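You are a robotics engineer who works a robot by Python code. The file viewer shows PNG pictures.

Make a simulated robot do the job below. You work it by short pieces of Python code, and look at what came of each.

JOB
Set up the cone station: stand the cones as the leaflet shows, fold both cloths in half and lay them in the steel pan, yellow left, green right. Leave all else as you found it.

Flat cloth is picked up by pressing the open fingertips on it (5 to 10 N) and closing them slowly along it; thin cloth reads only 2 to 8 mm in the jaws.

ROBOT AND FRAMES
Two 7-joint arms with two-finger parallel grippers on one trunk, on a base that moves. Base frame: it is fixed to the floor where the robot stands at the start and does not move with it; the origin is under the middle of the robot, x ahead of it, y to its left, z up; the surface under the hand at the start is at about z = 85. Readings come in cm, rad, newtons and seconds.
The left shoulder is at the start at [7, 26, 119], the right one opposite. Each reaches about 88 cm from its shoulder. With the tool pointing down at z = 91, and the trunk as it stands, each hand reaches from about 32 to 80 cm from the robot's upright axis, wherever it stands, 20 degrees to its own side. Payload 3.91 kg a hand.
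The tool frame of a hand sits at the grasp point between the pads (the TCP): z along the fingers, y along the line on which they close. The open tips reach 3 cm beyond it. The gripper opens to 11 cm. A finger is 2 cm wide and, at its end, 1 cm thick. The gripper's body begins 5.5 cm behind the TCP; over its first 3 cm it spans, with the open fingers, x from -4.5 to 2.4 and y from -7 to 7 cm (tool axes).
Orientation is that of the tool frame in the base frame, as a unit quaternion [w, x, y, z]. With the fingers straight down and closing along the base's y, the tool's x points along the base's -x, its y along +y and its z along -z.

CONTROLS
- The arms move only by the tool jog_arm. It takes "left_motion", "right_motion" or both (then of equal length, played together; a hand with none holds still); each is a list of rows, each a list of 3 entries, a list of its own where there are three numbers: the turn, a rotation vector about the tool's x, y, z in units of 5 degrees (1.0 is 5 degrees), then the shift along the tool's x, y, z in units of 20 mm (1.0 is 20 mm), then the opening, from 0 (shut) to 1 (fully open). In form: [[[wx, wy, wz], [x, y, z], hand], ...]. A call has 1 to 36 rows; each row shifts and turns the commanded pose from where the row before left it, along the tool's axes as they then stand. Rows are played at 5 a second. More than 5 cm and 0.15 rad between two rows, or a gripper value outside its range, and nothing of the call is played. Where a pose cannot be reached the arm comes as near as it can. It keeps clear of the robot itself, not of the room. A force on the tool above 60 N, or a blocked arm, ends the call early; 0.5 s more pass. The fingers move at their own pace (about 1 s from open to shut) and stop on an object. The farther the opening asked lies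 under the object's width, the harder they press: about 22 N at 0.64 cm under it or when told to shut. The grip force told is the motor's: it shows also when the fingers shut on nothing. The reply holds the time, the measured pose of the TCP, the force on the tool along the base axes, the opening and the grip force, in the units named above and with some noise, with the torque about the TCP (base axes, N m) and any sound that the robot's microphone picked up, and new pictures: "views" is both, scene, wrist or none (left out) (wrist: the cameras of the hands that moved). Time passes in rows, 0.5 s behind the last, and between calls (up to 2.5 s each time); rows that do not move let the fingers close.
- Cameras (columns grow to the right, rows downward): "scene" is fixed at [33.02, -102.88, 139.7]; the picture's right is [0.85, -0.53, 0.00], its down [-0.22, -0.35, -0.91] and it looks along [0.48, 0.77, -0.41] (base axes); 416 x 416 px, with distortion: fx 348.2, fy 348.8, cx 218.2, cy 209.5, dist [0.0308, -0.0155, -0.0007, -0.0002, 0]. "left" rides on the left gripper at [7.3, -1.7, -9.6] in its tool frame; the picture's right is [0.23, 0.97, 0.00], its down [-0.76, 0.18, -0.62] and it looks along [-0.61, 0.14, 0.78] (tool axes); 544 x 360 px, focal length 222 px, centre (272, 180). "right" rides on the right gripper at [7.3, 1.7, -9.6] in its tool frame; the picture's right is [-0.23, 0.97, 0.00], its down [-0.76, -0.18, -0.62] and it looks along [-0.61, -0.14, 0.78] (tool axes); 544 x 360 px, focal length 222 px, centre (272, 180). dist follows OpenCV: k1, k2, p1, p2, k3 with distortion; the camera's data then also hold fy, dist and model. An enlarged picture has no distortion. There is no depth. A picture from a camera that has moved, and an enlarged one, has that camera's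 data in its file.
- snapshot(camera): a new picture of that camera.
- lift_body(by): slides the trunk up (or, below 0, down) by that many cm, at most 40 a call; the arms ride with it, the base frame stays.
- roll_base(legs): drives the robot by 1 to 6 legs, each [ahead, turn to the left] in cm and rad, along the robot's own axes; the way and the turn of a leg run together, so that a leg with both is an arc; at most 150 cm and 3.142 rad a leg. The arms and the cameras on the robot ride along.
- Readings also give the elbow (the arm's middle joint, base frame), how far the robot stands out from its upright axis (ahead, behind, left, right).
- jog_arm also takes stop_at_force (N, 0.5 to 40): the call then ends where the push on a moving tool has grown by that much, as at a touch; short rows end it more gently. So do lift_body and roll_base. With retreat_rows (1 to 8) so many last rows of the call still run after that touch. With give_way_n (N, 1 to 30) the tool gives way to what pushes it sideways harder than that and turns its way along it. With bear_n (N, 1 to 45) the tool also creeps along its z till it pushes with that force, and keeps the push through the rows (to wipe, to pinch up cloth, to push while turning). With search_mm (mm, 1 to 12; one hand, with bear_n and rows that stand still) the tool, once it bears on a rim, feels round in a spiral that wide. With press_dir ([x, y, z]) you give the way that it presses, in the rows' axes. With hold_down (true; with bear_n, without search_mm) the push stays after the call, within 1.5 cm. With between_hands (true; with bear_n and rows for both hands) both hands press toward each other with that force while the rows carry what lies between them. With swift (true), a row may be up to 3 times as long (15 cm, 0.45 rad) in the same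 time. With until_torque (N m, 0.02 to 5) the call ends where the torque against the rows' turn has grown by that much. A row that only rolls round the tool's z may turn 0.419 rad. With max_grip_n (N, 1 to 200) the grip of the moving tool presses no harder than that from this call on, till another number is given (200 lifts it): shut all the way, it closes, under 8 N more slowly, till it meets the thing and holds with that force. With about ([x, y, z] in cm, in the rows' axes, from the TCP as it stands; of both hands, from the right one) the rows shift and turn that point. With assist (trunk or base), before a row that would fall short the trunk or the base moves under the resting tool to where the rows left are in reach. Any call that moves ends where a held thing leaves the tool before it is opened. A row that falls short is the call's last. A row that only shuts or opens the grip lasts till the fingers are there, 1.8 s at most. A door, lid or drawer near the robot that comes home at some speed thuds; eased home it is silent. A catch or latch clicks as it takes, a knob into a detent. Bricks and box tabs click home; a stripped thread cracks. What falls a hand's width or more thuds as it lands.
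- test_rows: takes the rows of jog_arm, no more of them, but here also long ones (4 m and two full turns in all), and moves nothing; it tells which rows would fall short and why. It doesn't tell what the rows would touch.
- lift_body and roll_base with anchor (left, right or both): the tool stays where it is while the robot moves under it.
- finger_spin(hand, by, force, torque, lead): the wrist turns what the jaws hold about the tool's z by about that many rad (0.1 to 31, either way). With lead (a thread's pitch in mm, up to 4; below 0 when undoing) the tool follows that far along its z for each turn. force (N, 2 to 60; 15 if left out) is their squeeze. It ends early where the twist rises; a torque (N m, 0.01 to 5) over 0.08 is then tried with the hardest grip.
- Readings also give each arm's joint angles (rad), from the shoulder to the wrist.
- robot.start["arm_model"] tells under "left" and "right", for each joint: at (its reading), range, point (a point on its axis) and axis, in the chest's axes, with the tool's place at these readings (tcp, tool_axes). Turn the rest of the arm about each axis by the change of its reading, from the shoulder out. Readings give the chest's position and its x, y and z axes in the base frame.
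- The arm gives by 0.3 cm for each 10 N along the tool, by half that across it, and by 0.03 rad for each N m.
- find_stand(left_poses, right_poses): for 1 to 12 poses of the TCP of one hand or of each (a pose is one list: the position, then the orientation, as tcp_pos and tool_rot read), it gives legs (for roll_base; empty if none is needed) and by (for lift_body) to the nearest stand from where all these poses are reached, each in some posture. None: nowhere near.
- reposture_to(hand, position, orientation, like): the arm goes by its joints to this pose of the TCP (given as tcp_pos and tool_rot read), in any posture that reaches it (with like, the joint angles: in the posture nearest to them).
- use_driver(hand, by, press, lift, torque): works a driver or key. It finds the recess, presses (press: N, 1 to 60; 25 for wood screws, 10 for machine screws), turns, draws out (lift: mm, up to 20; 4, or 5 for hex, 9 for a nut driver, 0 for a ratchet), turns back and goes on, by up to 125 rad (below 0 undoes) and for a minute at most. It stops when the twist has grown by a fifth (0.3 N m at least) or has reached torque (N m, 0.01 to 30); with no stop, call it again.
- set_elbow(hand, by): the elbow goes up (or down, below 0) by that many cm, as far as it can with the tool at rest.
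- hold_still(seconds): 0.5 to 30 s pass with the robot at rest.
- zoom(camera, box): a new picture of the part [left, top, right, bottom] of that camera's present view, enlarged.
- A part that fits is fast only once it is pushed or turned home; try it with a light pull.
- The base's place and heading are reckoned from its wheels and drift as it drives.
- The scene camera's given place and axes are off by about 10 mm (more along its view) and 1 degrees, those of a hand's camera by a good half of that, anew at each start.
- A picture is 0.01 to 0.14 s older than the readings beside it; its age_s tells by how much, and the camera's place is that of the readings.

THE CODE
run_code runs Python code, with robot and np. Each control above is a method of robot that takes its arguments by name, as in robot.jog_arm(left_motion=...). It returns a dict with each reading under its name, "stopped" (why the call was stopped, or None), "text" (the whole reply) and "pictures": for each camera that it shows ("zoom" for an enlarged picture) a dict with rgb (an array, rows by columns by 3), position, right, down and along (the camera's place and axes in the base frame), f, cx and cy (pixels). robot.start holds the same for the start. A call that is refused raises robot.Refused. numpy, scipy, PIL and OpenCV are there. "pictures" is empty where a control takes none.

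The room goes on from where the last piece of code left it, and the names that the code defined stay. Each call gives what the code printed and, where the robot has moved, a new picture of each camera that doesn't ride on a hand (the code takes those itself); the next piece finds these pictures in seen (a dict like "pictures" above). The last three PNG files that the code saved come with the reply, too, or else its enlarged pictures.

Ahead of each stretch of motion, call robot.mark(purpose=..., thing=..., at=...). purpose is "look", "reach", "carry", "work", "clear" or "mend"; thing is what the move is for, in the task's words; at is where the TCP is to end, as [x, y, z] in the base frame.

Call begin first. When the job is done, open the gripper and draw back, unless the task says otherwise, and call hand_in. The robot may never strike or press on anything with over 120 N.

Request:
begin()

```text
The code runs in /workdir/runs/start0.
t: 0.0
left_tcp_pos: [50.82, 37.96, 109.19]
left_tool_rot: [0.0, 0.0, 1.0, 0.0]
left_ft_force: [-0.4, -0.7, 0.1]
left_wrist_torque: [0.0, 0.02, 0.02]
left_finger_gap: 11.02
left_gripper_force: 0.0
left_joint angles: [2.264, 0.778, -2.117, 1.754, -1.459, 0.461, 2.438]
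left_elbow: [30.14, 50.66, 136.35]
right_tcp_pos: [58.03, -20.76, 98.27]
right_tool_rot: [-0.001, -0.001, 1.0, 0.0]
right_ft_force: [0.9, 0.7, -0.2]
right_wrist_torque: [-0.01, -0.01, -0.01]
right_finger_gap: 11.0
right_gripper_force: 0.1
right_joint angles: [1.803, 0.408, -1.796, 1.478, -1.459, 0.223, 2.628]
right_elbow: [42.14, -38.17, 126.45]
trunk travel left (down, up): [-70.0, 24.0]
robot x, y, heading: [0.24, -0.31, -0.003]
stands out: [63.3, 28.4, 58.9, 45.8]
chest position: [-0.01, -0.05, 118.97]
chest axes: [[1.0, 0.0, -0.0002], [0.0, 1.0, -0.0001], [0.0002, 0.0001, 1.0]]
at 0 s; pictures: scene
```

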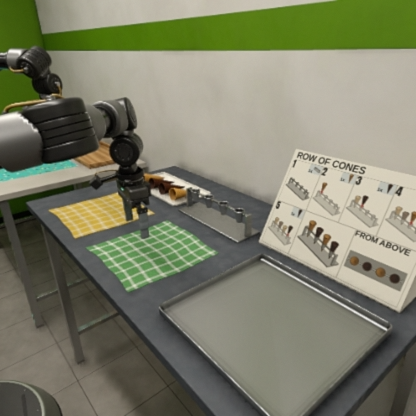

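```python
from PIL import Image
import numpy as np
def save(p,name,scale=1):
    im=Image.fromarray(p['rgb'])
    if scale!=1: im=im.resize((int(im.width*scale),int(im.height*scale)),Image.LANCZOS)
    im.save(name)
print(robot.start.keys())
print(robot.start['arm_model'])
z=robot.zoom(camera='scene',box=[255,140,416,315]); 
print(z['text']); zl=z['pictures']['zoom']; print(zl['rgb'].shape)
save(zl,'leaflet.png')
r=robot.snapshot(camera='left'); L0=r['pictures']['left']; save(L0,'l.png',2)
r=robot.snapshot(camera='right'); R0=r['pictures']['right']; save(R0,'r.png',2)
print({k:v for k,v in R0.items() if k!='rgb'})
```

```text
dict_keys(['stopped', 'text', 't', 'left_tcp_pos', 'left_tool_rot', 'left_ft_force', 'left_wrist_torque', 'left_finger_gap', 'left_gripper_force', 'left_joint angles', 'left_elbow', 'right_tcp_pos', 'right_tool_rot', 'right_ft_force', 'right_wrist_torque', 'right_finger_gap', 'right_gripper_force', 'right_joint angles', 'right_elbow', 'trunk travel left (down, up)', 'robot x, y, heading', 'stands out', 'chest position', 'chest axes', 'pictures', 'arm_model'])
{'left': {'at': [2.26317, 0.77789, -2.11674, 1.75371, -1.45997, 0.46024, 2.43892], 'range': [[-1.15192, 2.96706], [-0.40143, 2.56563], [-2.56563, 2.56563], [0.03491, 2.51327], [-1.46608, 1.46608], [-2.00713, 2.00713], [-3.00197, 3.00197]], 'point': [[6.98, 18.77, 0.01], [6.98, 26.01, 0.01], [13.2, 33.97, 5.18], [30.18, 50.67, 17.17], [48.09, 35.61, 16.25], [50.72, 37.84, 9.3], [50.72, 37.84, 3.8]], 'axis': [[0.0, -1.0, -0.0001], [-0.6385, -0.0001, 0.7697], [-0.5483, -0.7017, -0.4549], [0.2653, 0.37, -0.8904], [-0.6834, -0.5793, -0.4443], [-0.6466, 0.7628, 0.0], [0.0, -0.0001, 1.0]], 'slides': [False, False, False, False, False, False, False], 'tcp': [50.72, 37.84, -9.7], 'tool_axes': [[-1.0, -0.0005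, 0.0], [-0.0005, 1.0, 0.0001], [0.0, 0.0001, -1.0]]}, 'right': {'at': [1.8031, 0.40876, -1.79594, 1.47829, -1.45997, 0.2241, 2.62881], 'range': [[-1.15192, 2.96706], [-0.40143, 2.56563], [-2.56563, 2.56563], [0.03491, 2.51327], [-1.46608, 1.46608], [-2.00713, 2.00713], [-3.00197, 3.00197]], 'point': [[6.98, -18.79, 0.01], [6.98, -26.02, 0.01], [17.11, -30.54, 2.41], [42.09, -38.29, 7.61], [56.54, -19.96, 5.79], [58.04, -20.8, -1.77], [58.04, -20.8, -7.27]], 'axis': [[0.0, -1.0, -0.0001], [0.2304, 0.0001, -0.9731], [0.8929, -0.3975, 0.2114], [-0.1382, 0.2048, 0.969], [0.8496, -0.4784, 0.2223], [0.4906, 0.8714, 0.0], [0.0, 0.0, -1.0]], 'slides': [False, False, False, False, False, False, False], 'tcp': [58.04, -20.8, -20.77], 'tool_axes': [[-1.0, 0.0001, 0.0], [0.0001, 1.0, 0.0], [0.0, 0.0, -1.0]]}}
2.39 times; it has an f, cx and cy of its own
(416, 416, 3)
{'position': array([ 50.78, -19.02, 107.9 ]), 'right': array([ 0.2275,  0.9738, -0.    ]), 'down': array([ 0.7626, -0.1781,  0.6219]), 'along': array([ 0.6057, -0.1415, -0.7831]), 'f': 222.5, 'cx': 272.0, 'cy': 180.0, 'age_s': 0.047}
at 0 s; pictures: leaflet.png, l.png, r.png
```

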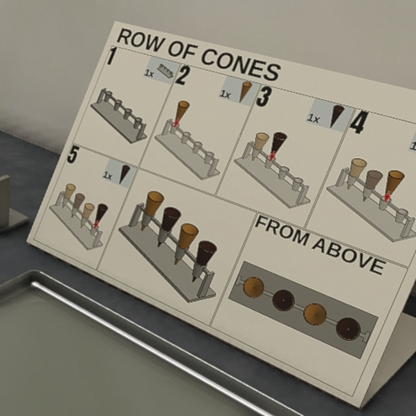

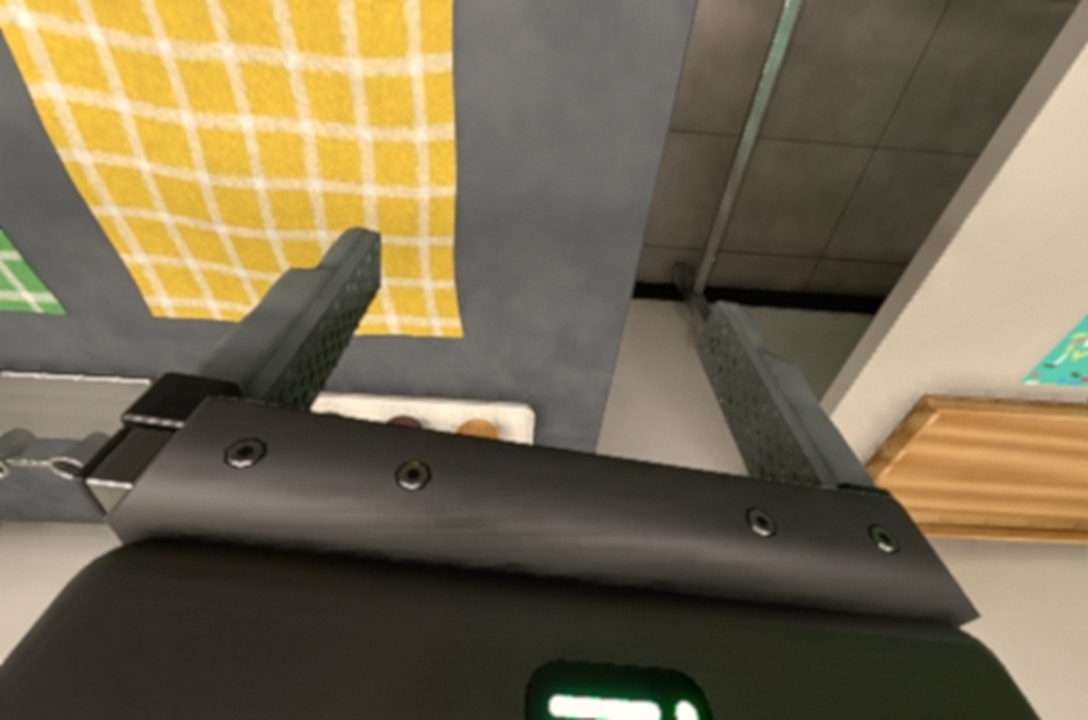

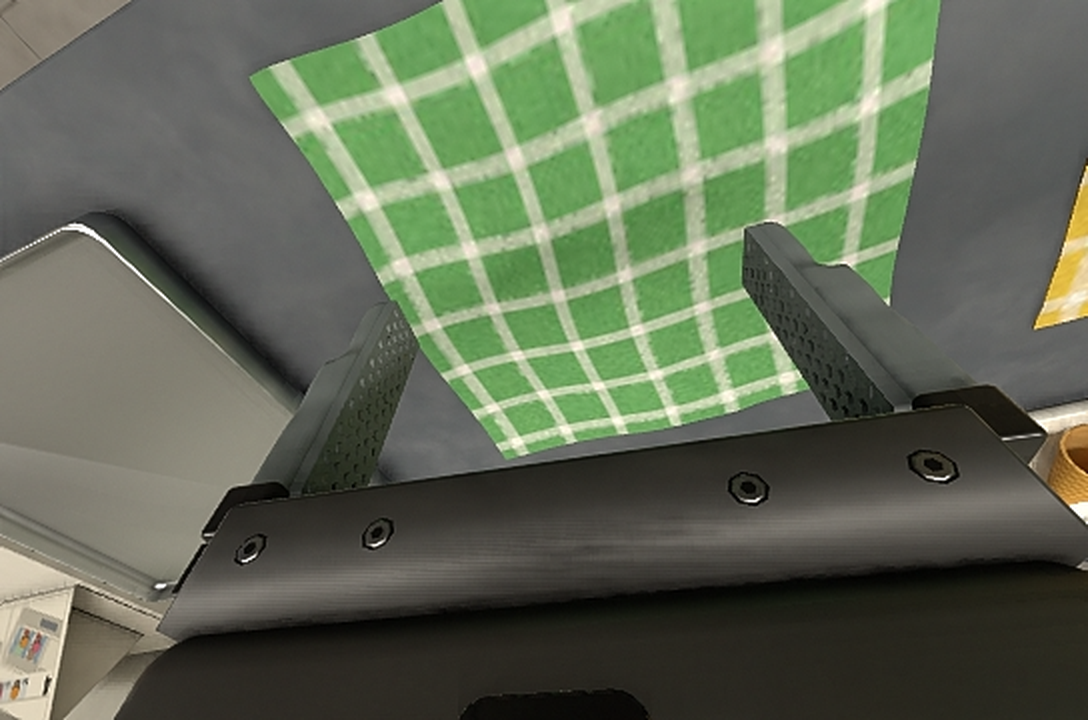

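```python
def zm(cam,box,name=None,scale=2):
    z=robot.zoom(camera=cam,box=box); p=z['pictures']['zoom']
    if name: save(p,name,scale)
    return p
Zc=zm('scene',[135,150,215,230],'cones.png',2.5)
Zr=zm('scene',[175,175,260,260],'rack.png',2.5)
Zl=zm('scene',[270,195,410,305],'leaf2.png',2.5)
for p in (Zc,Zr): print({k:v for k,v in p.items() if k!='rgb'})
print({k:v for k,v in robot.start['pictures']['scene'].items() if k!='rgb'})
```

```text
{'position': array([  33.02, -102.88,  139.7 ]), 'right': array([ 0.8466, -0.5322,  0.    ]), 'down': array([-0.2198, -0.3496, -0.9108]), 'along': array([ 0.4847,  0.7711, -0.4129]), 'f': 1813.5, 'cx': 432.4, 'cy': 309.1, 'age_s': 0.04}
{'position': array([  33.02, -102.88,  139.7 ]), 'right': array([ 0.8466, -0.5322,  0.    ]), 'down': array([-0.2198, -0.3496, -0.9108]), 'along': array([ 0.4847,  0.7711, -0.4129]), 'f': 1705.0, 'cx': 211.3, 'cy': 168.9, 'age_s': 0.04}
{'position': array([  33.02, -102.88,  139.7 ]), 'right': array([ 0.8466, -0.5322,  0.    ]), 'down': array([-0.2198, -0.3496, -0.9108]), 'along': array([ 0.4847,  0.7711, -0.4129]), 'f': 348.2, 'cx': 218.2, 'cy': 209.5, 'fy': 348.8, 'dist': array([ 0.0308, -0.0155, -0.0007, -0.0002,  0.    ]), 'model': 'radial', 'age_s': 0.04}
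at 0 s; pictures: cones.png, rack.png, leaf2.png
```

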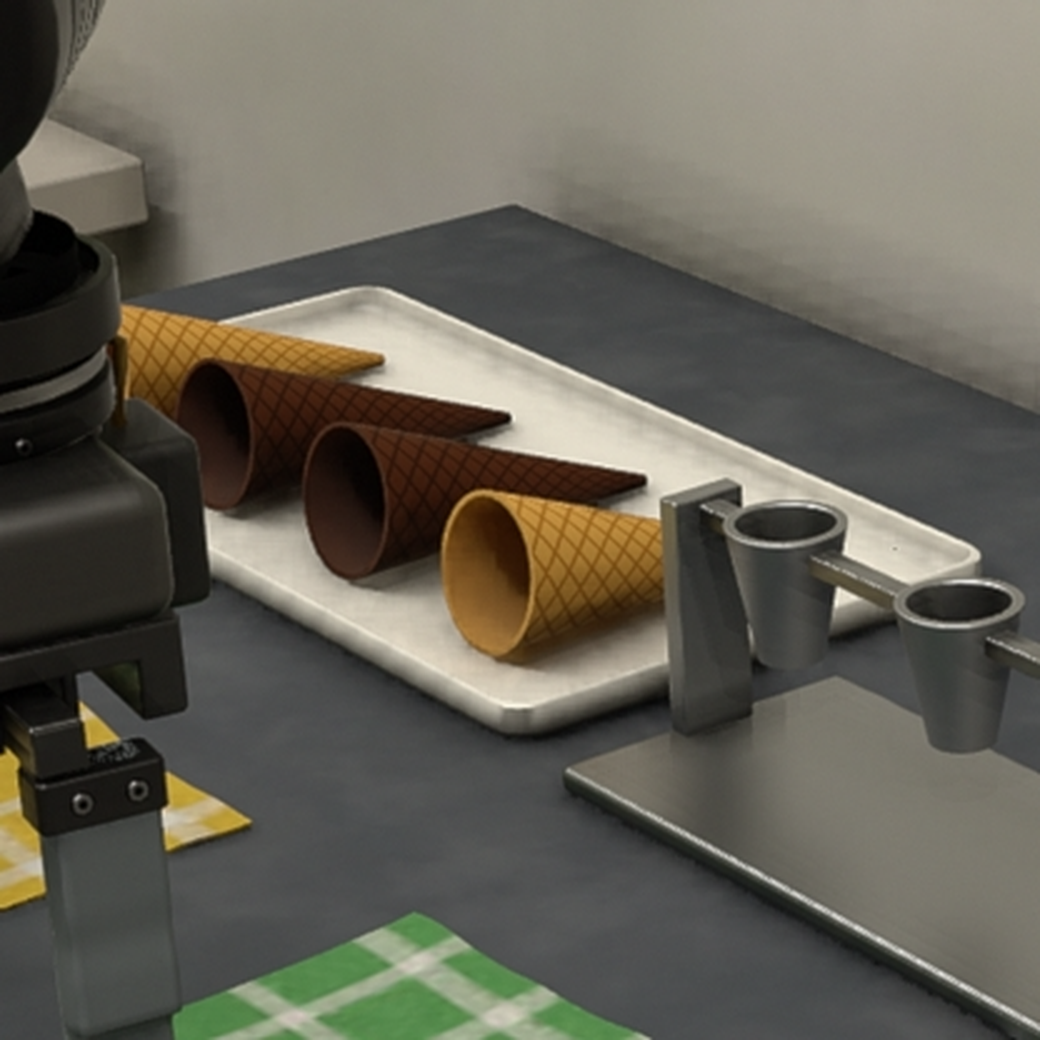

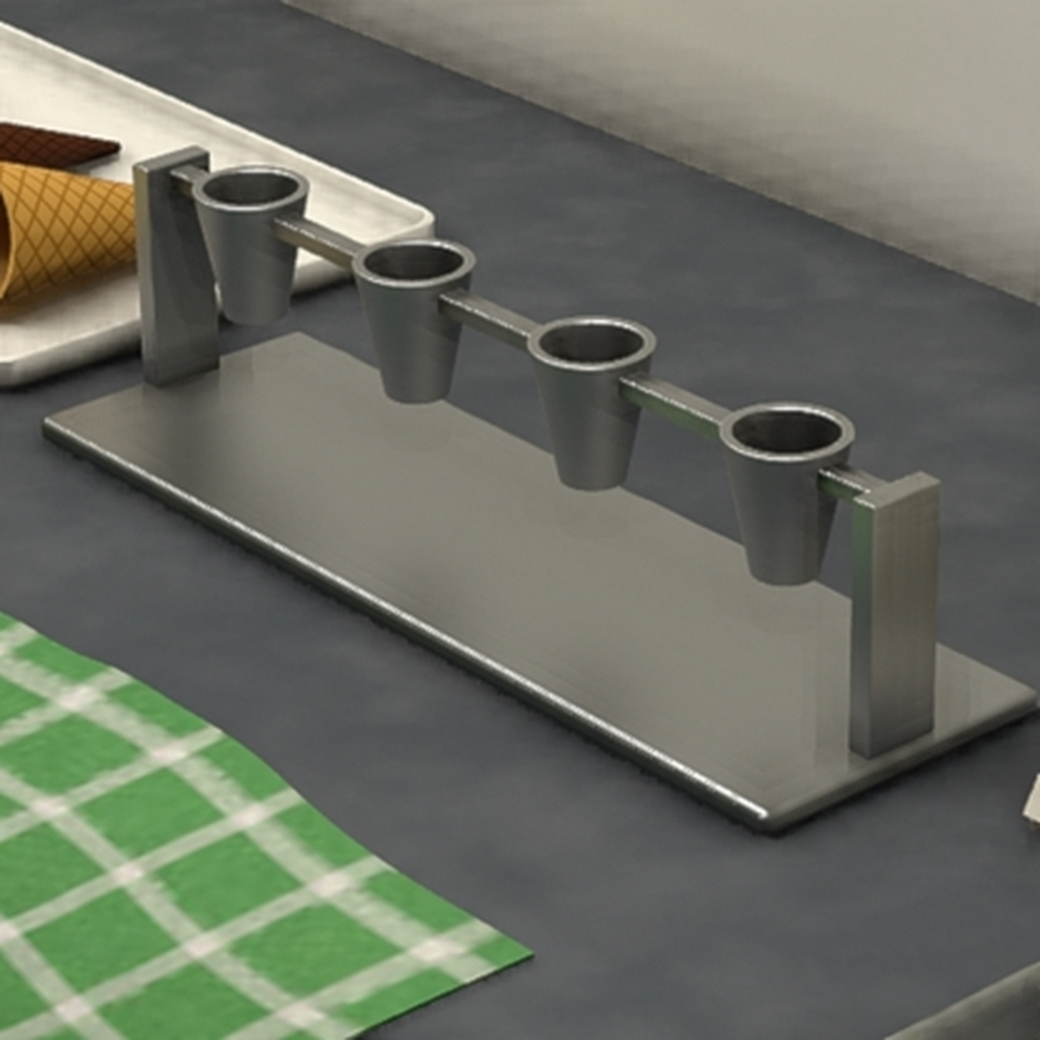

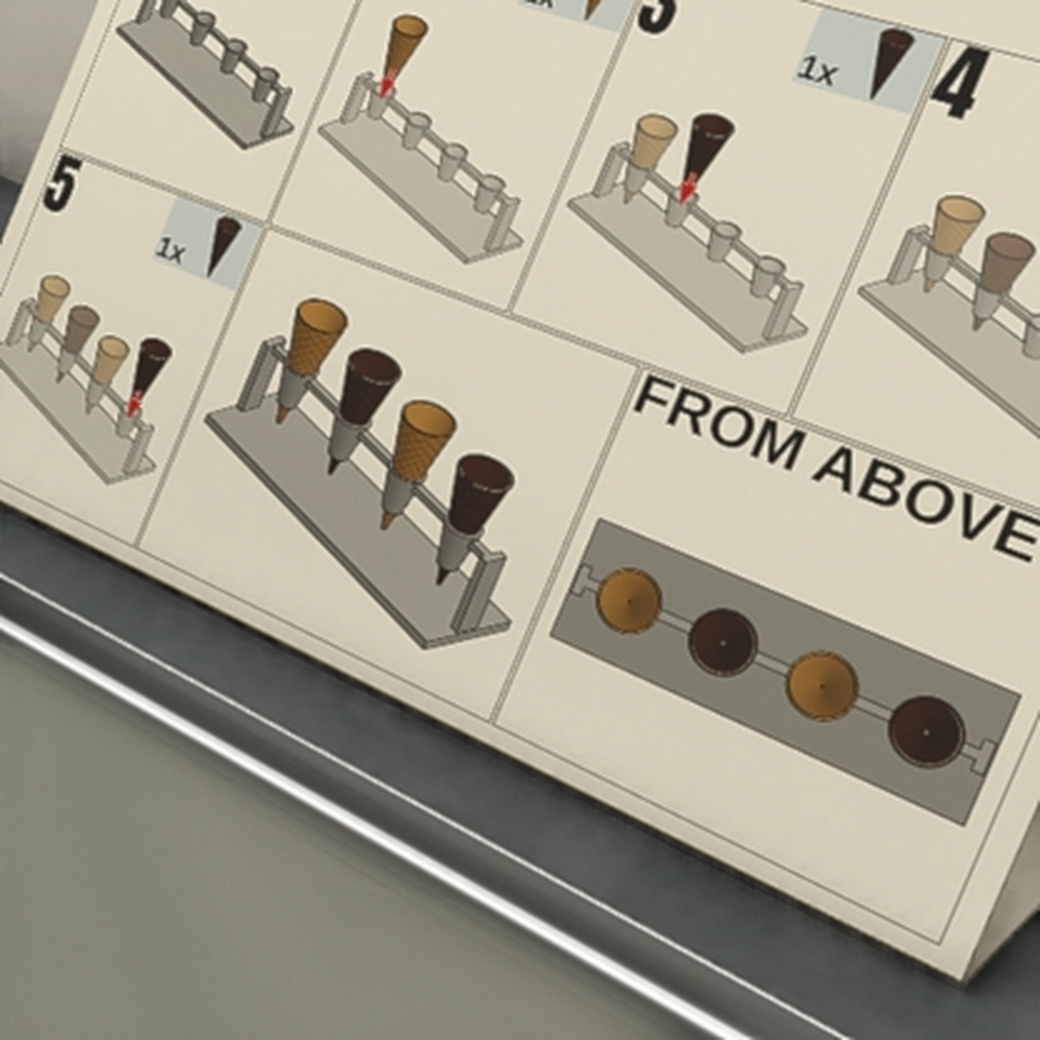

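```python
import cv2
def ray(p,u,v,s=1):
    if s!=1: u=(u+0.5)/s-0.5; v=(v+0.5)/s-0.5
    if 'dist' in p:
        K=np.array([[p['f'],0,p['cx']],[0,p.get('fy',p['f']),p['cy']],[0,0,1]])
        x,y=cv2.undistortPoints(np.array([[[u,v]]],float),K,np.array(p['dist'],float))[0,0]
    else:
        x=(u-p['cx'])/p['f']; y=(v-p['cy'])/p['f']
    d=x*np.array(p['right'])+y*np.array(p['down'])+np.array(p['along'])
    return np.array(p['position'],float), d/np.linalg.norm(d)
def onz(p,u,v,z=85,s=1):
    o,d=ray(p,u,v,s); return o+d*(z-o[2])/d[2]
def proj(p,X,s=1):
    d=np.array(X,float)-p['position']; 
    zz=d@p['along']; x=d@p['right']/zz; y=d@p['down']/zz
    if 'dist' in p:
        k=p['dist']; r2=x*x+y*y; f=1+k[0]*r2+k[1]*r2*r2
        x,y=x*f+2*k[2]*x*y+k[3]*(r2+2*x*x), y*f+k[2]*(r2+2*y*y)+2*k[3]*x*y
    u=p['f']*x+p['cx']; v=p.get('fy',p['f'])*y+p['cy']
    return np.array([(u+0.5)*s-0.5,(v+0.5)*s-0.5])
def tri(rays):
    A=np.zeros((3,3));b=np.zeros(3)
    for o,d in rays:
        M=np.eye(3)-np.outer(d,d);A+=M;b+=M@o
    X=np.linalg.solve(A,b)
    return X,[round(float(np.linalg.norm(np.cross(X-o,d))),2) for o,d in rays]
np.set_printoptions(precision=2,suppress=True)
Zcl=zm('scene',[40,150,230,340],'cloths.png',2.5)
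Zp=zm('scene',[150,200,416,416],'pan.png',2.5)
S0=robot.start['pictures']['scene']; save(S0,'s0.png',2.5)
```

```text
at 0 s; pictures: cloths.png, pan.png, s0.png
```

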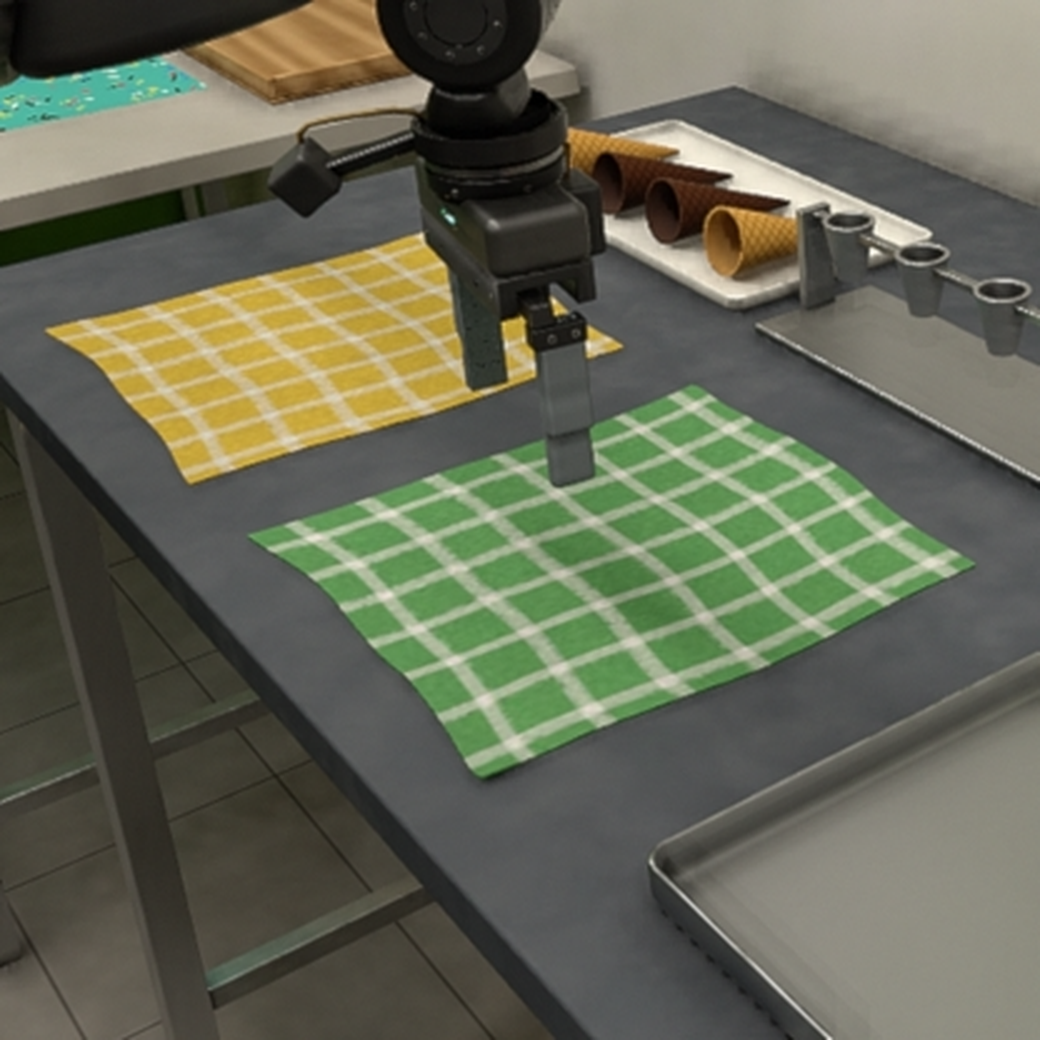

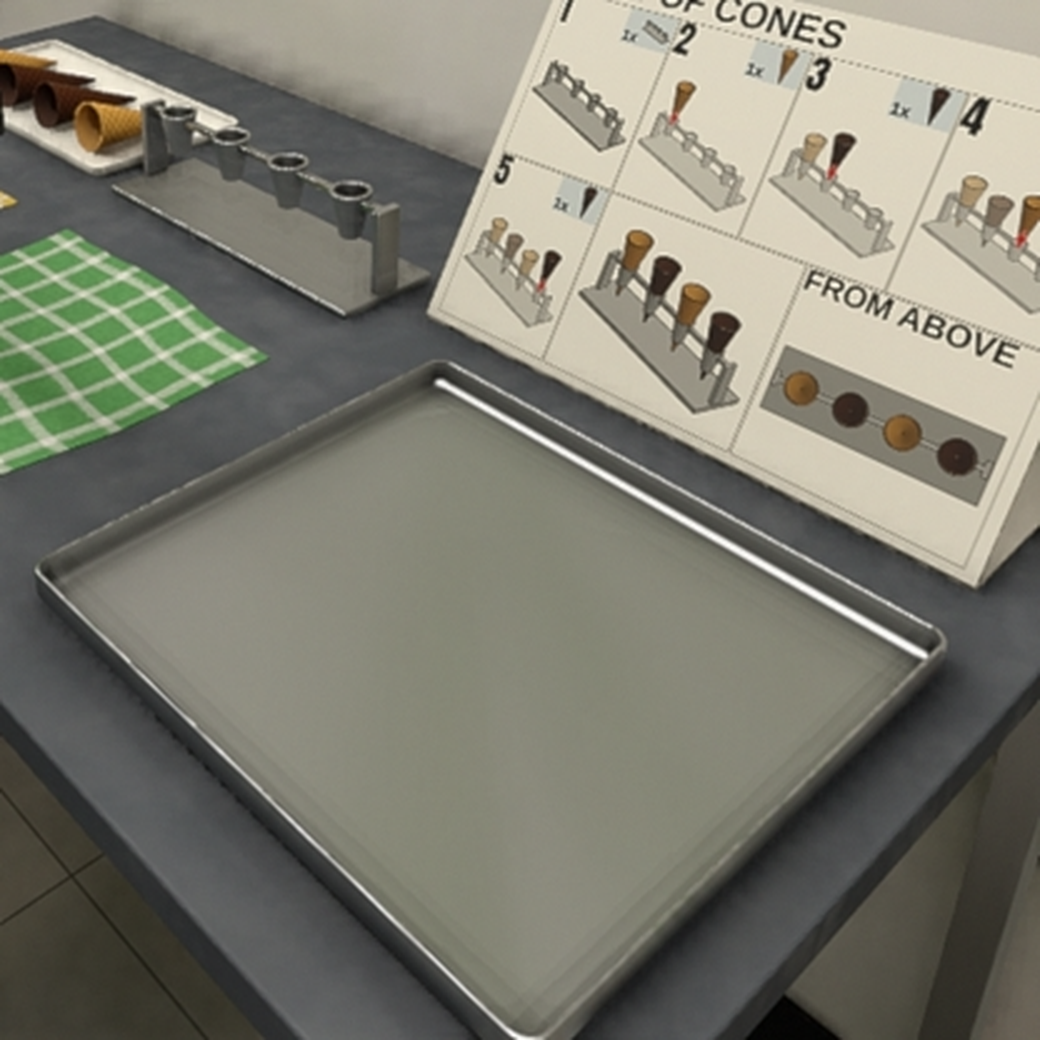

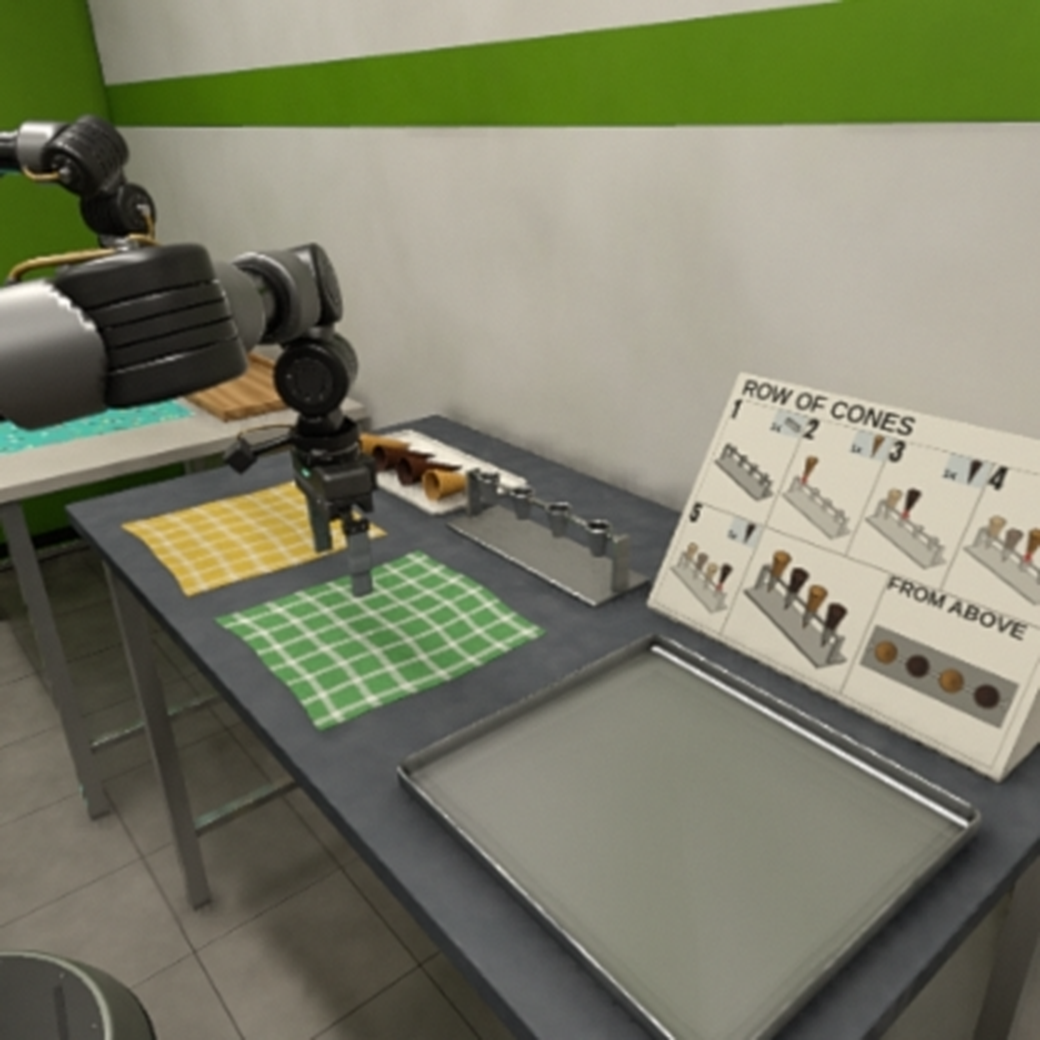

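```python
s=2.5
for n,uv in dict(gNL=(249,537),gNR=(480,778),gFR=(975,565),gFL=(694,385),yNL=(47,329),yNR=(189,484),yFR=(623,348)).items():
    print(n,onz(Zcl,*uv,85.2,s))
print('right cam')
for n,uv in dict(gNR=(250,76),gFR=(507,459),yFR=(1034,329)).items(): print(n,onz(R0,*uv,85.2,2))
print('left cam')
for n,uv in dict(yFL=(463,337),yFR=(152,316),gFL=(65,314),rackNL=(149,381),plateNL=(535,406)).items(): print(n,onz(L0,*uv,85.2,2))
print('tri')
print(tri([ray(Zcl,480,778,s),ray(R0,250,76,2)]))
print(tri([ray(Zcl,975,565,s),ray(R0,507,459,2)]))
print(tri([ray(Zcl,623,348,s),ray(R0,1034,329,2),ray(L0,152,316,2)]))
print(tri([ray(R0,1034,329,2),ray(L0,152,316,2)]))
print(tri([ray(Zcl,694,385,s),ray(L0,65,314,2)]))
print('pan')
for n,uv in dict(NL=(33,570),FL=(440,358),FR=(952,638),NR=(530,1050)).items(): print(n,onz(Zp,*uv,87,s))
print('rack')
for n,uv in dict(NL=(42,420),FL=(299,332),NR=(770,818),FR=(1040,695)).items(): print(n,onz(Zr,*uv,85.6,s))
print('post',onz(Zr,870,757,85.6,s),onz(Zr,935,733,85.6,s),onz(Zr,157,387,85.6,s),onz(Zr,219,367,85.6,s))
for zz in (92,93,94):
  print(zz,[onz(Zr,*uv,zz,s) for uv in [(251,187),(414,262),(592,342),(787,431)]])
print('table', onz(Zcl,737,86,85,s),onz(S0,66,507,85,s),onz(Zp,0,700,85,s),onz(Zp,1040,680,85,s))
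print('leaflet',onz(Zp,428,316,85,s),onz(Zp,978,587,85,s))
```

```text
gNL [47.87 -3.63 85.2 ]
gNR [ 51.63 -31.15  85.2 ]
gFR [ 80.4  -27.56  85.2 ]
gFL [76.79  0.79 85.2 ]
yNL [42.81 32.47 85.2 ]
yNR [46.36  4.45 85.2 ]
yFR [75.12  8.52 85.2 ]
right cam
gNR [ 50.16 -31.94  85.2 ]
gFR [ 77.34 -28.27  85.2 ]
yFR [72.79  6.84 85.2 ]
left cam
yFL [68.76 34.34 85.2 ]
yFR [72.84  6.91 85.2 ]
gFL [74.39 -0.59 85.2 ]
rackNL [81.42  4.25 85.2 ]
plateNL [75.95 42.78 85.2 ]
tri
(array([ 50.8 , -31.79,  85.73]), [0.64, 0.64])
(array([ 79.15, -28.53,  85.04]), [1.06, 1.06])
(array([73.47,  6.87, 85.37]), [1.21, 0.64, 0.59])
(array([72.85,  6.89, 85.17]), [0.02, 0.02])
(array([75.38, -0.92, 85.48]), [0.92, 0.92])
pan
NL [ 54.97 -42.44  87.  ]
FL [ 89.45 -36.67  87.  ]
FR [ 94.79 -73.98  87.  ]
NR [ 60.16 -78.86  87.  ]
rack
NL [83.95  6.32 85.6 ]
FL [94.03  8.12 85.6 ]
NR [ 88.74 -25.79  85.6 ]
FR [ 98.74 -24.2   85.6 ]
post [ 92.81 -24.55  85.6 ] [ 95.05 -24.41  85.6 ] [88.12  6.67 85.6 ] [90.5   7.01 85.6 ]
92 [array([91.14,  5.71, 92.  ]), array([92.27, -2.23, 92.  ]), array([ 93.48, -10.05,  92.  ]), array([ 94.63, -17.95,  92.  ])]
93 [array([89.92,  3.43, 93.  ]), array([91.03, -4.34, 93.  ]), array([ 92.21, -12.  ,  93.  ]), array([ 93.34, -19.73,  93.  ])]
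94 [array([88.7 ,  1.16, 94.  ]), array([89.79, -6.45, 94.  ]), array([ 90.94, -13.94,  94.  ]), array([ 92.05, -21.51,  94.  ])]
table [107.66  58.56  85.  ] [36.59 45.2  85.  ] [ 50.19 -48.82  85.  ] [ 98.24 -77.33  85.  ]
leaflet [ 94.8  -28.61  85.  ] [102.3  -71.15  85.  ]
at 0 s; pictures: none, as the robot has not moved
```

```python
from scipy.spatial.transform import Rotation as Rot, Slerp
from scipy.optimize import least_squares
AM=robot.start['arm_model']
def fk(h,q,chest=np.array([0,0,119.]),Rc=np.eye(3),full=False):
    m=AM[h]; R=np.eye(3); t=np.zeros(3); pts=[]
    for i in range(7):
        a=np.array(m['axis'][i]);a=a/np.linalg.norm(a);p=np.array(m['point'][i])
        pts.append(chest+Rc@(R@p+t))
        Ri=Rot.from_rotvec(a*(q[i]-m['at'][i])).as_matrix()
        t=t+R@(p-Ri@p); R=R@Ri
    P=chest+Rc@(R@np.array(m['tcp'])+t); Rt=Rc@R@np.array(m['tool_axes']).T
    return (P,Rt,pts) if full else (P,Rt)
def ik(h,P,R,q0,chest=np.array([0,0,119.]),Rc=np.eye(3),w=0.02):
    lo,hi=np.array(AM[h]['range']).T
    def f(q):
        p,r=fk(h,q,chest,Rc)
        return np.r_[p-P,20*Rot.from_matrix(r@R.T).as_rotvec(),w*(q-q0)]
    s=least_squares(f,np.clip(q0,lo+.011,hi-.011),bounds=(lo+0.01,hi-0.01),max_nfev=80)
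    return s.x,np.linalg.norm(s.fun[:6])
# scene correction
corr=[(Zcl,(480,778),[50.16,-31.94,85.2]),(Zcl,(975,565),[77.34,-28.27,85.2]),(Zcl,(623,348),[72.82,6.88,85.2]),(Zcl,(694,385),[74.39,-0.59,85.2])]
for h,y in (('a',5.5),('b',-5.5),('c',6.5),('d',-6.5)):
    print(y,[proj(Zcl,[58.03+dx,-20.76+y,95.27],2.5) for dx in (-1,1)])
Zf=zm('scene',[115,190,165,245],'fing.png',2.5)
Zl1=zm('left',[0,150,120,270],'l1.png',2); Zl2=zm('left',[140,160,290,240],'l2.png',2)
```

```text
5.5 [array([458.1 , 415.97]), array([496.09, 406.55])]
-5.5 [array([534.79, 507.18]), array([575.54, 495.88])]
6.5 [array([451.78, 408.46]), array([489.54, 399.18])]
-6.5 [array([542.5 , 516.34]), array([583.51, 504.85])]
at 0 s; pictures: fing.png, l1.png, l2.png
```

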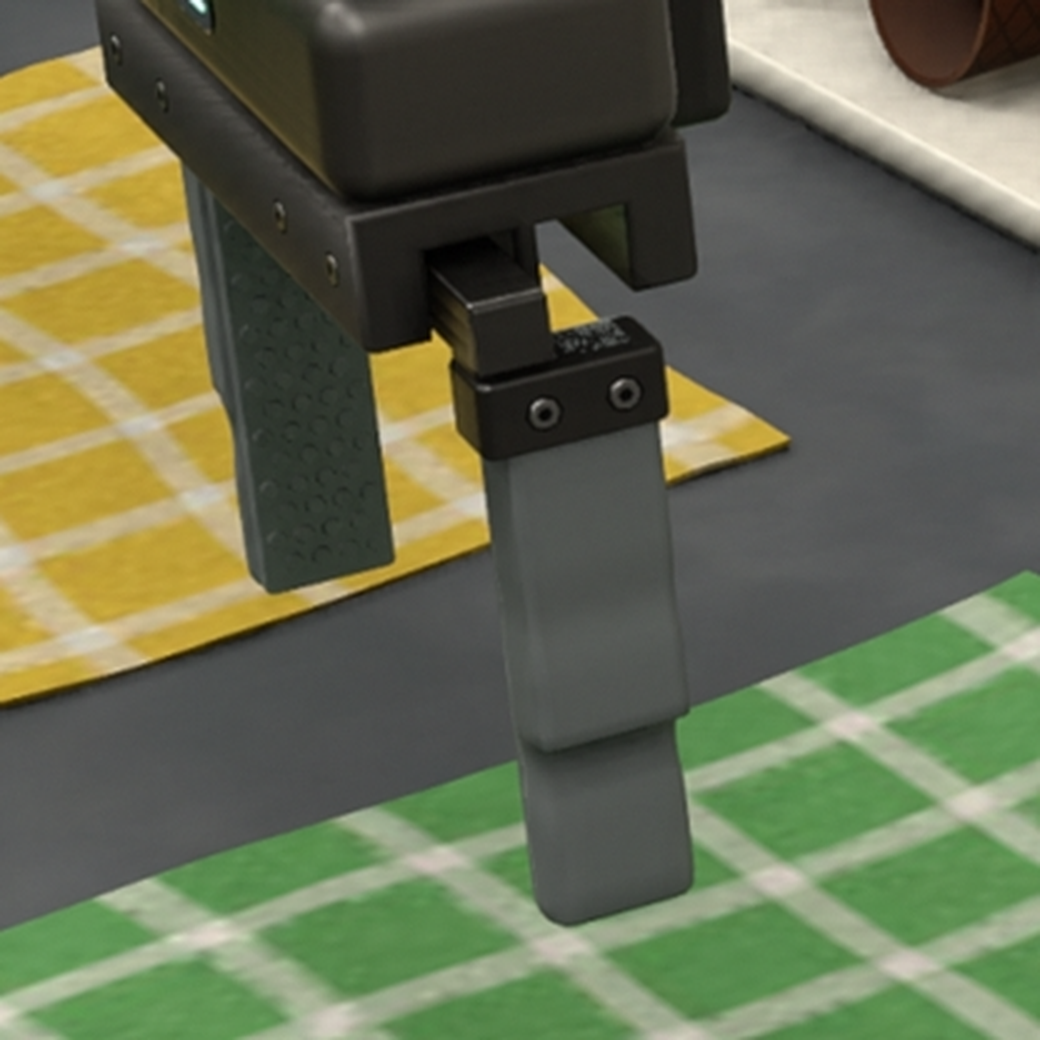

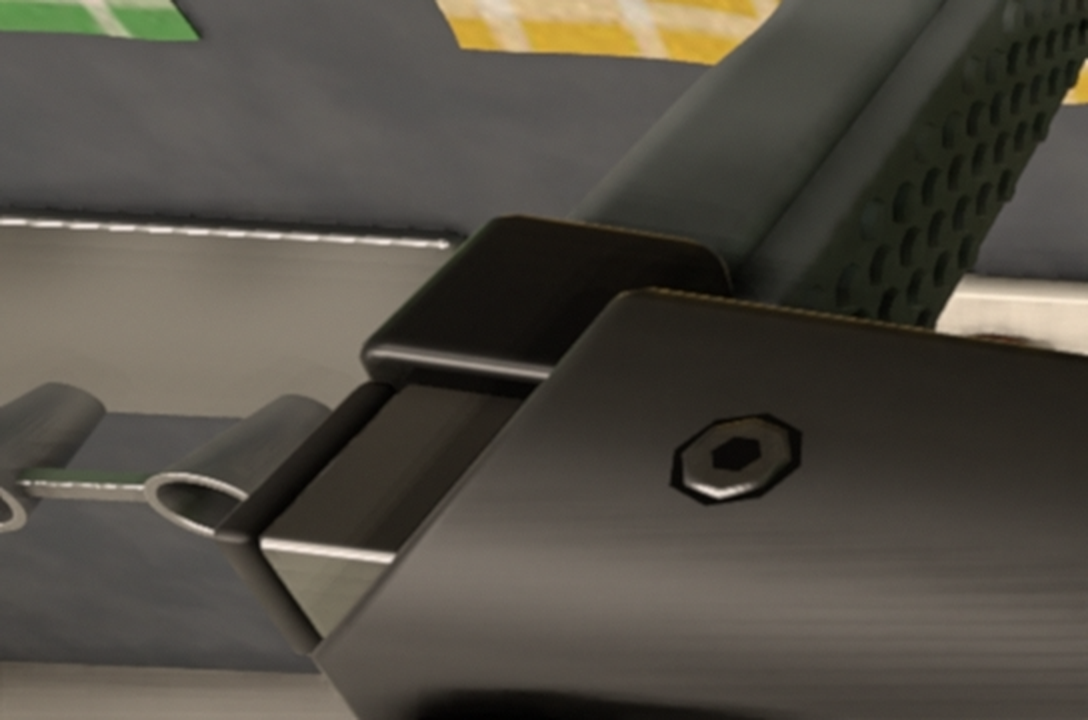

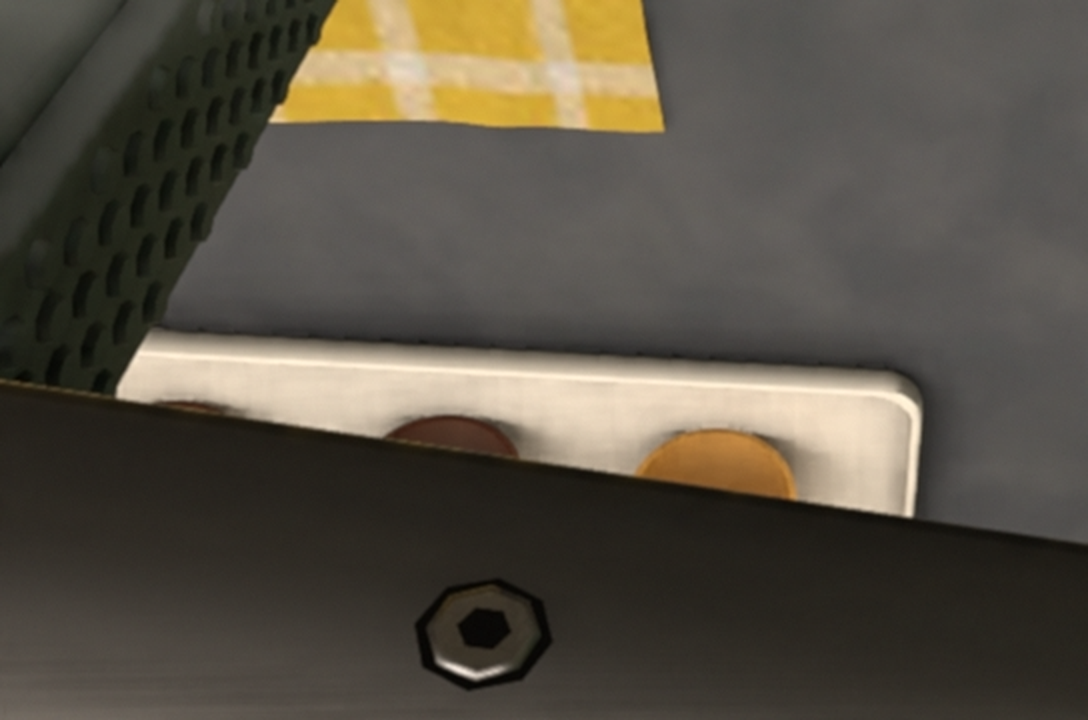

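```python
def q2R(q): return Rot.from_quat([q[1],q[2],q[3],q[0]]).as_matrix()
st=robot.start
TL=(np.array(st['left_tcp_pos']),q2R(st['left_tool_rot'])); TR=(np.array(st['right_tcp_pos']),q2R(st['right_tool_rot']))
def adj(p,d):
    # d: shift (3) and rotation (3) in camera axes
    C=np.array([p['right'],p['down'],p['along']],float).T
    C2=C@Rot.from_rotvec(d[3:]).as_matrix()
    q=dict(p); q['position']=np.array(p['position'])+C@d[:3]; q['right'],q['down'],q['along']=C2.T
    return q
obs=[ # cam, pic, uv, scale, point
('s',Zcl,(480,778),2.5,'gNR'),('r',R0,(250,76),2,'gNR'),
('s',Zr,(534,956),2.5,'gFR'),('r',R0,(507,459),2,'gFR'),
('s',Zc,(252,823),2.5,'yFR'),('r',R0,(1034,329),2,'yFR'),('l',Zl1,(461,48),2,'yFR'),
('s',Zc,(415,912),2.5,'gFL'),('l',Zl1,(201,41),2,'gFL'),
('s',Zr,(43,421),2.5,'rNL'),('l',Zl1,(452,244),2,'rNL'),
('s',Zr,(251,187),2.5,'h1'),('l',Zl1,(208,506),2,'h1'),
('s',Zf,(556,927),2.5,TR[0]+TR[1]@[1,-6.5,3]),('s',Zf,(694,893),2.5,TR[0]+TR[1]@[-1,-6.5,3]),
('s',Zf,(268,593),2.5,TR[0]+TR[1]@[1,5.5,3]),('s',Zf,(397,563),2.5,TR[0]+TR[1]@[-1,5.5,3]),
('r',R0,(745,226),2,TR[0]+TR[1]@[1,5.5,3]),('r',R0,(397,301),2,TR[0]+TR[1]@[1,-5.5,3]),
('l',L0,(379,232),2,TL[0]+TL[1]@[1,-5.5,3]),('l',L0,(712,303),2,TL[0]+TL[1]@[1,5.5,3]),
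]
pts0=dict(gNR=[50.2,-32,85.2],gFR=[77.3,-28.3,85.2],yFR=[72.8,6.9,85.2],gFL=[74.4,-.6,85.2],rNL=[81.4,4.2,85.6],h1=[87,1,93])
flat={'gNR':.2,'gFR':.2,'yFR':.2,'gFL':.2,'rNL':.55}
def bundle(obs,pts0,flat,verbose=True):
    names=list(pts0)
    def unpack(x): return {'s':x[:6],'l':x[6:12],'r':x[12:18]},x[18],{n:x[19+3*i:22+3*i] for i,n in enumerate(names)}
    def res(x):
        c,zt,P=unpack(x); out=[]
        for cam,p,uv,s,pt in obs:
            X=P[pt] if isinstance(pt,str) else pt
            o,d=ray(adj(p,c[cam]),*uv,s); v=X-o; dist=np.linalg.norm(v)
            out+=list(np.cross(v,d)/(0.06+0.002*dist))
        for n,dz in flat.items(): out.append((P[n][2]-zt-dz)/0.1)
        out.append((zt-85)/0.4)
        out+=list(c['s'][:3]/[.8,.8,1.5])+list(c['s'][3:]/0.015)
        for k in 'lr': out+=list(c[k][:3]/.4)+list(c[k][3:]/0.008)
        return np.array(out)
    x0=np.r_[np.zeros(18),85,np.ravel([pts0[n] for n in names])]
    sol=least_squares(res,x0); c,zt,P=unpack(sol.x)
    if verbose:
        for k in c: print(k,c[k][:3],np.degrees(c[k][3:]))
        print('zt',zt); print(P)
        print(np.linalg.norm(sol.fun[:3*len(obs)].reshape(-1,3),axis=1))
    return c,zt,P
CAL,zt,PT=bundle(obs,pts0,flat)
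def cs(p): return adj(p,CAL['s'])
def cl(p): return adj(p,CAL['l'])
def cr(p): return adj(p,CAL['r'])
hz=PT['h1'][2]
print([onz(cs(Zr),*uv,hz,s) for uv in [(251,187),(414,262),(592,342),(787,431)]])
for n,uv in dict(NL=(42,420),FL=(299,332),NR=(770,818),FR=(1040,695)).items(): print(n,onz(cs(Zr),*uv,zt+.6,s))
print('cone mouths bottom',[onz(cs(Zc),*uv,zt+.5,s) for uv in [(228,511),(357,579),(500,660)]])
print('left', [onz(cl(Zl2),*uv,zt+.5,2) for uv in [(720,428),(452,415),(190,401)]])
print('tips',[onz(cs(Zc),*uv,zt+.7,s) for uv in [(384,359),(511,417),(647,480)]])
```

```text
s [ 0.13  0.63 -0.06] [-0.48 -0.46  0.34]
l [ 0.03  0.03 -0.32] [-0.08 -0.22 -0.05]
r [-0.71  0.05  0.05] [-0.54 -0.19  0.02]
zt 84.77853741204197
{'gNR': array([ 50.24, -32.84,  85.02]), 'gFR': array([ 78.19, -29.4 ,  84.95]), 'yFR': array([73.25,  6.32, 84.97]), 'gFL': array([74.78, -1.31, 84.97]), 'rNL': array([81.72,  3.89, 85.32]), 'h1': array([87.11,  0.13, 92.86])}
[0.86 0.28 0.95 0.72 0.28 0.02 0.08 0.26 0.09 0.18 0.12 0.26 0.16 0.31
 0.51 0.19 0.34 0.45 0.32 0.13 0.16]
[array([87.24,  0.28, 92.86]), array([88.36, -7.25, 92.86]), array([ 89.55, -14.68,  92.86]), array([ 90.69, -22.19,  92.86])]
NL [81.65  3.74 85.38]
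FL [91.37  5.31 85.38]
NR [ 86.51 -27.63  85.38]
FR [ 96.15 -26.2   85.38]
cone mouths bottom [array([81.42, 28.03, 85.28]), array([82.59, 20.37, 85.28]), array([83.61, 12.11, 85.28])]
left [array([79.44, 37.13, 85.28]), array([80.74, 29.25, 85.28]), array([81.94, 21.65, 85.28])]
tips [array([91.45, 38.25, 85.48]), array([92.68, 30.45, 85.48]), array([93.86, 22.6 , 85.48])]
at 0 s; pictures: none, as the robot has not moved
```

```python
Zc2=zm('scene',[140,168,190,205],'c2.png',2.5)
Zh=zm('scene',[183,182,223,217],'h12.png',2.5)
```

```text
at 0 s; pictures: c2.png, h12.png
```

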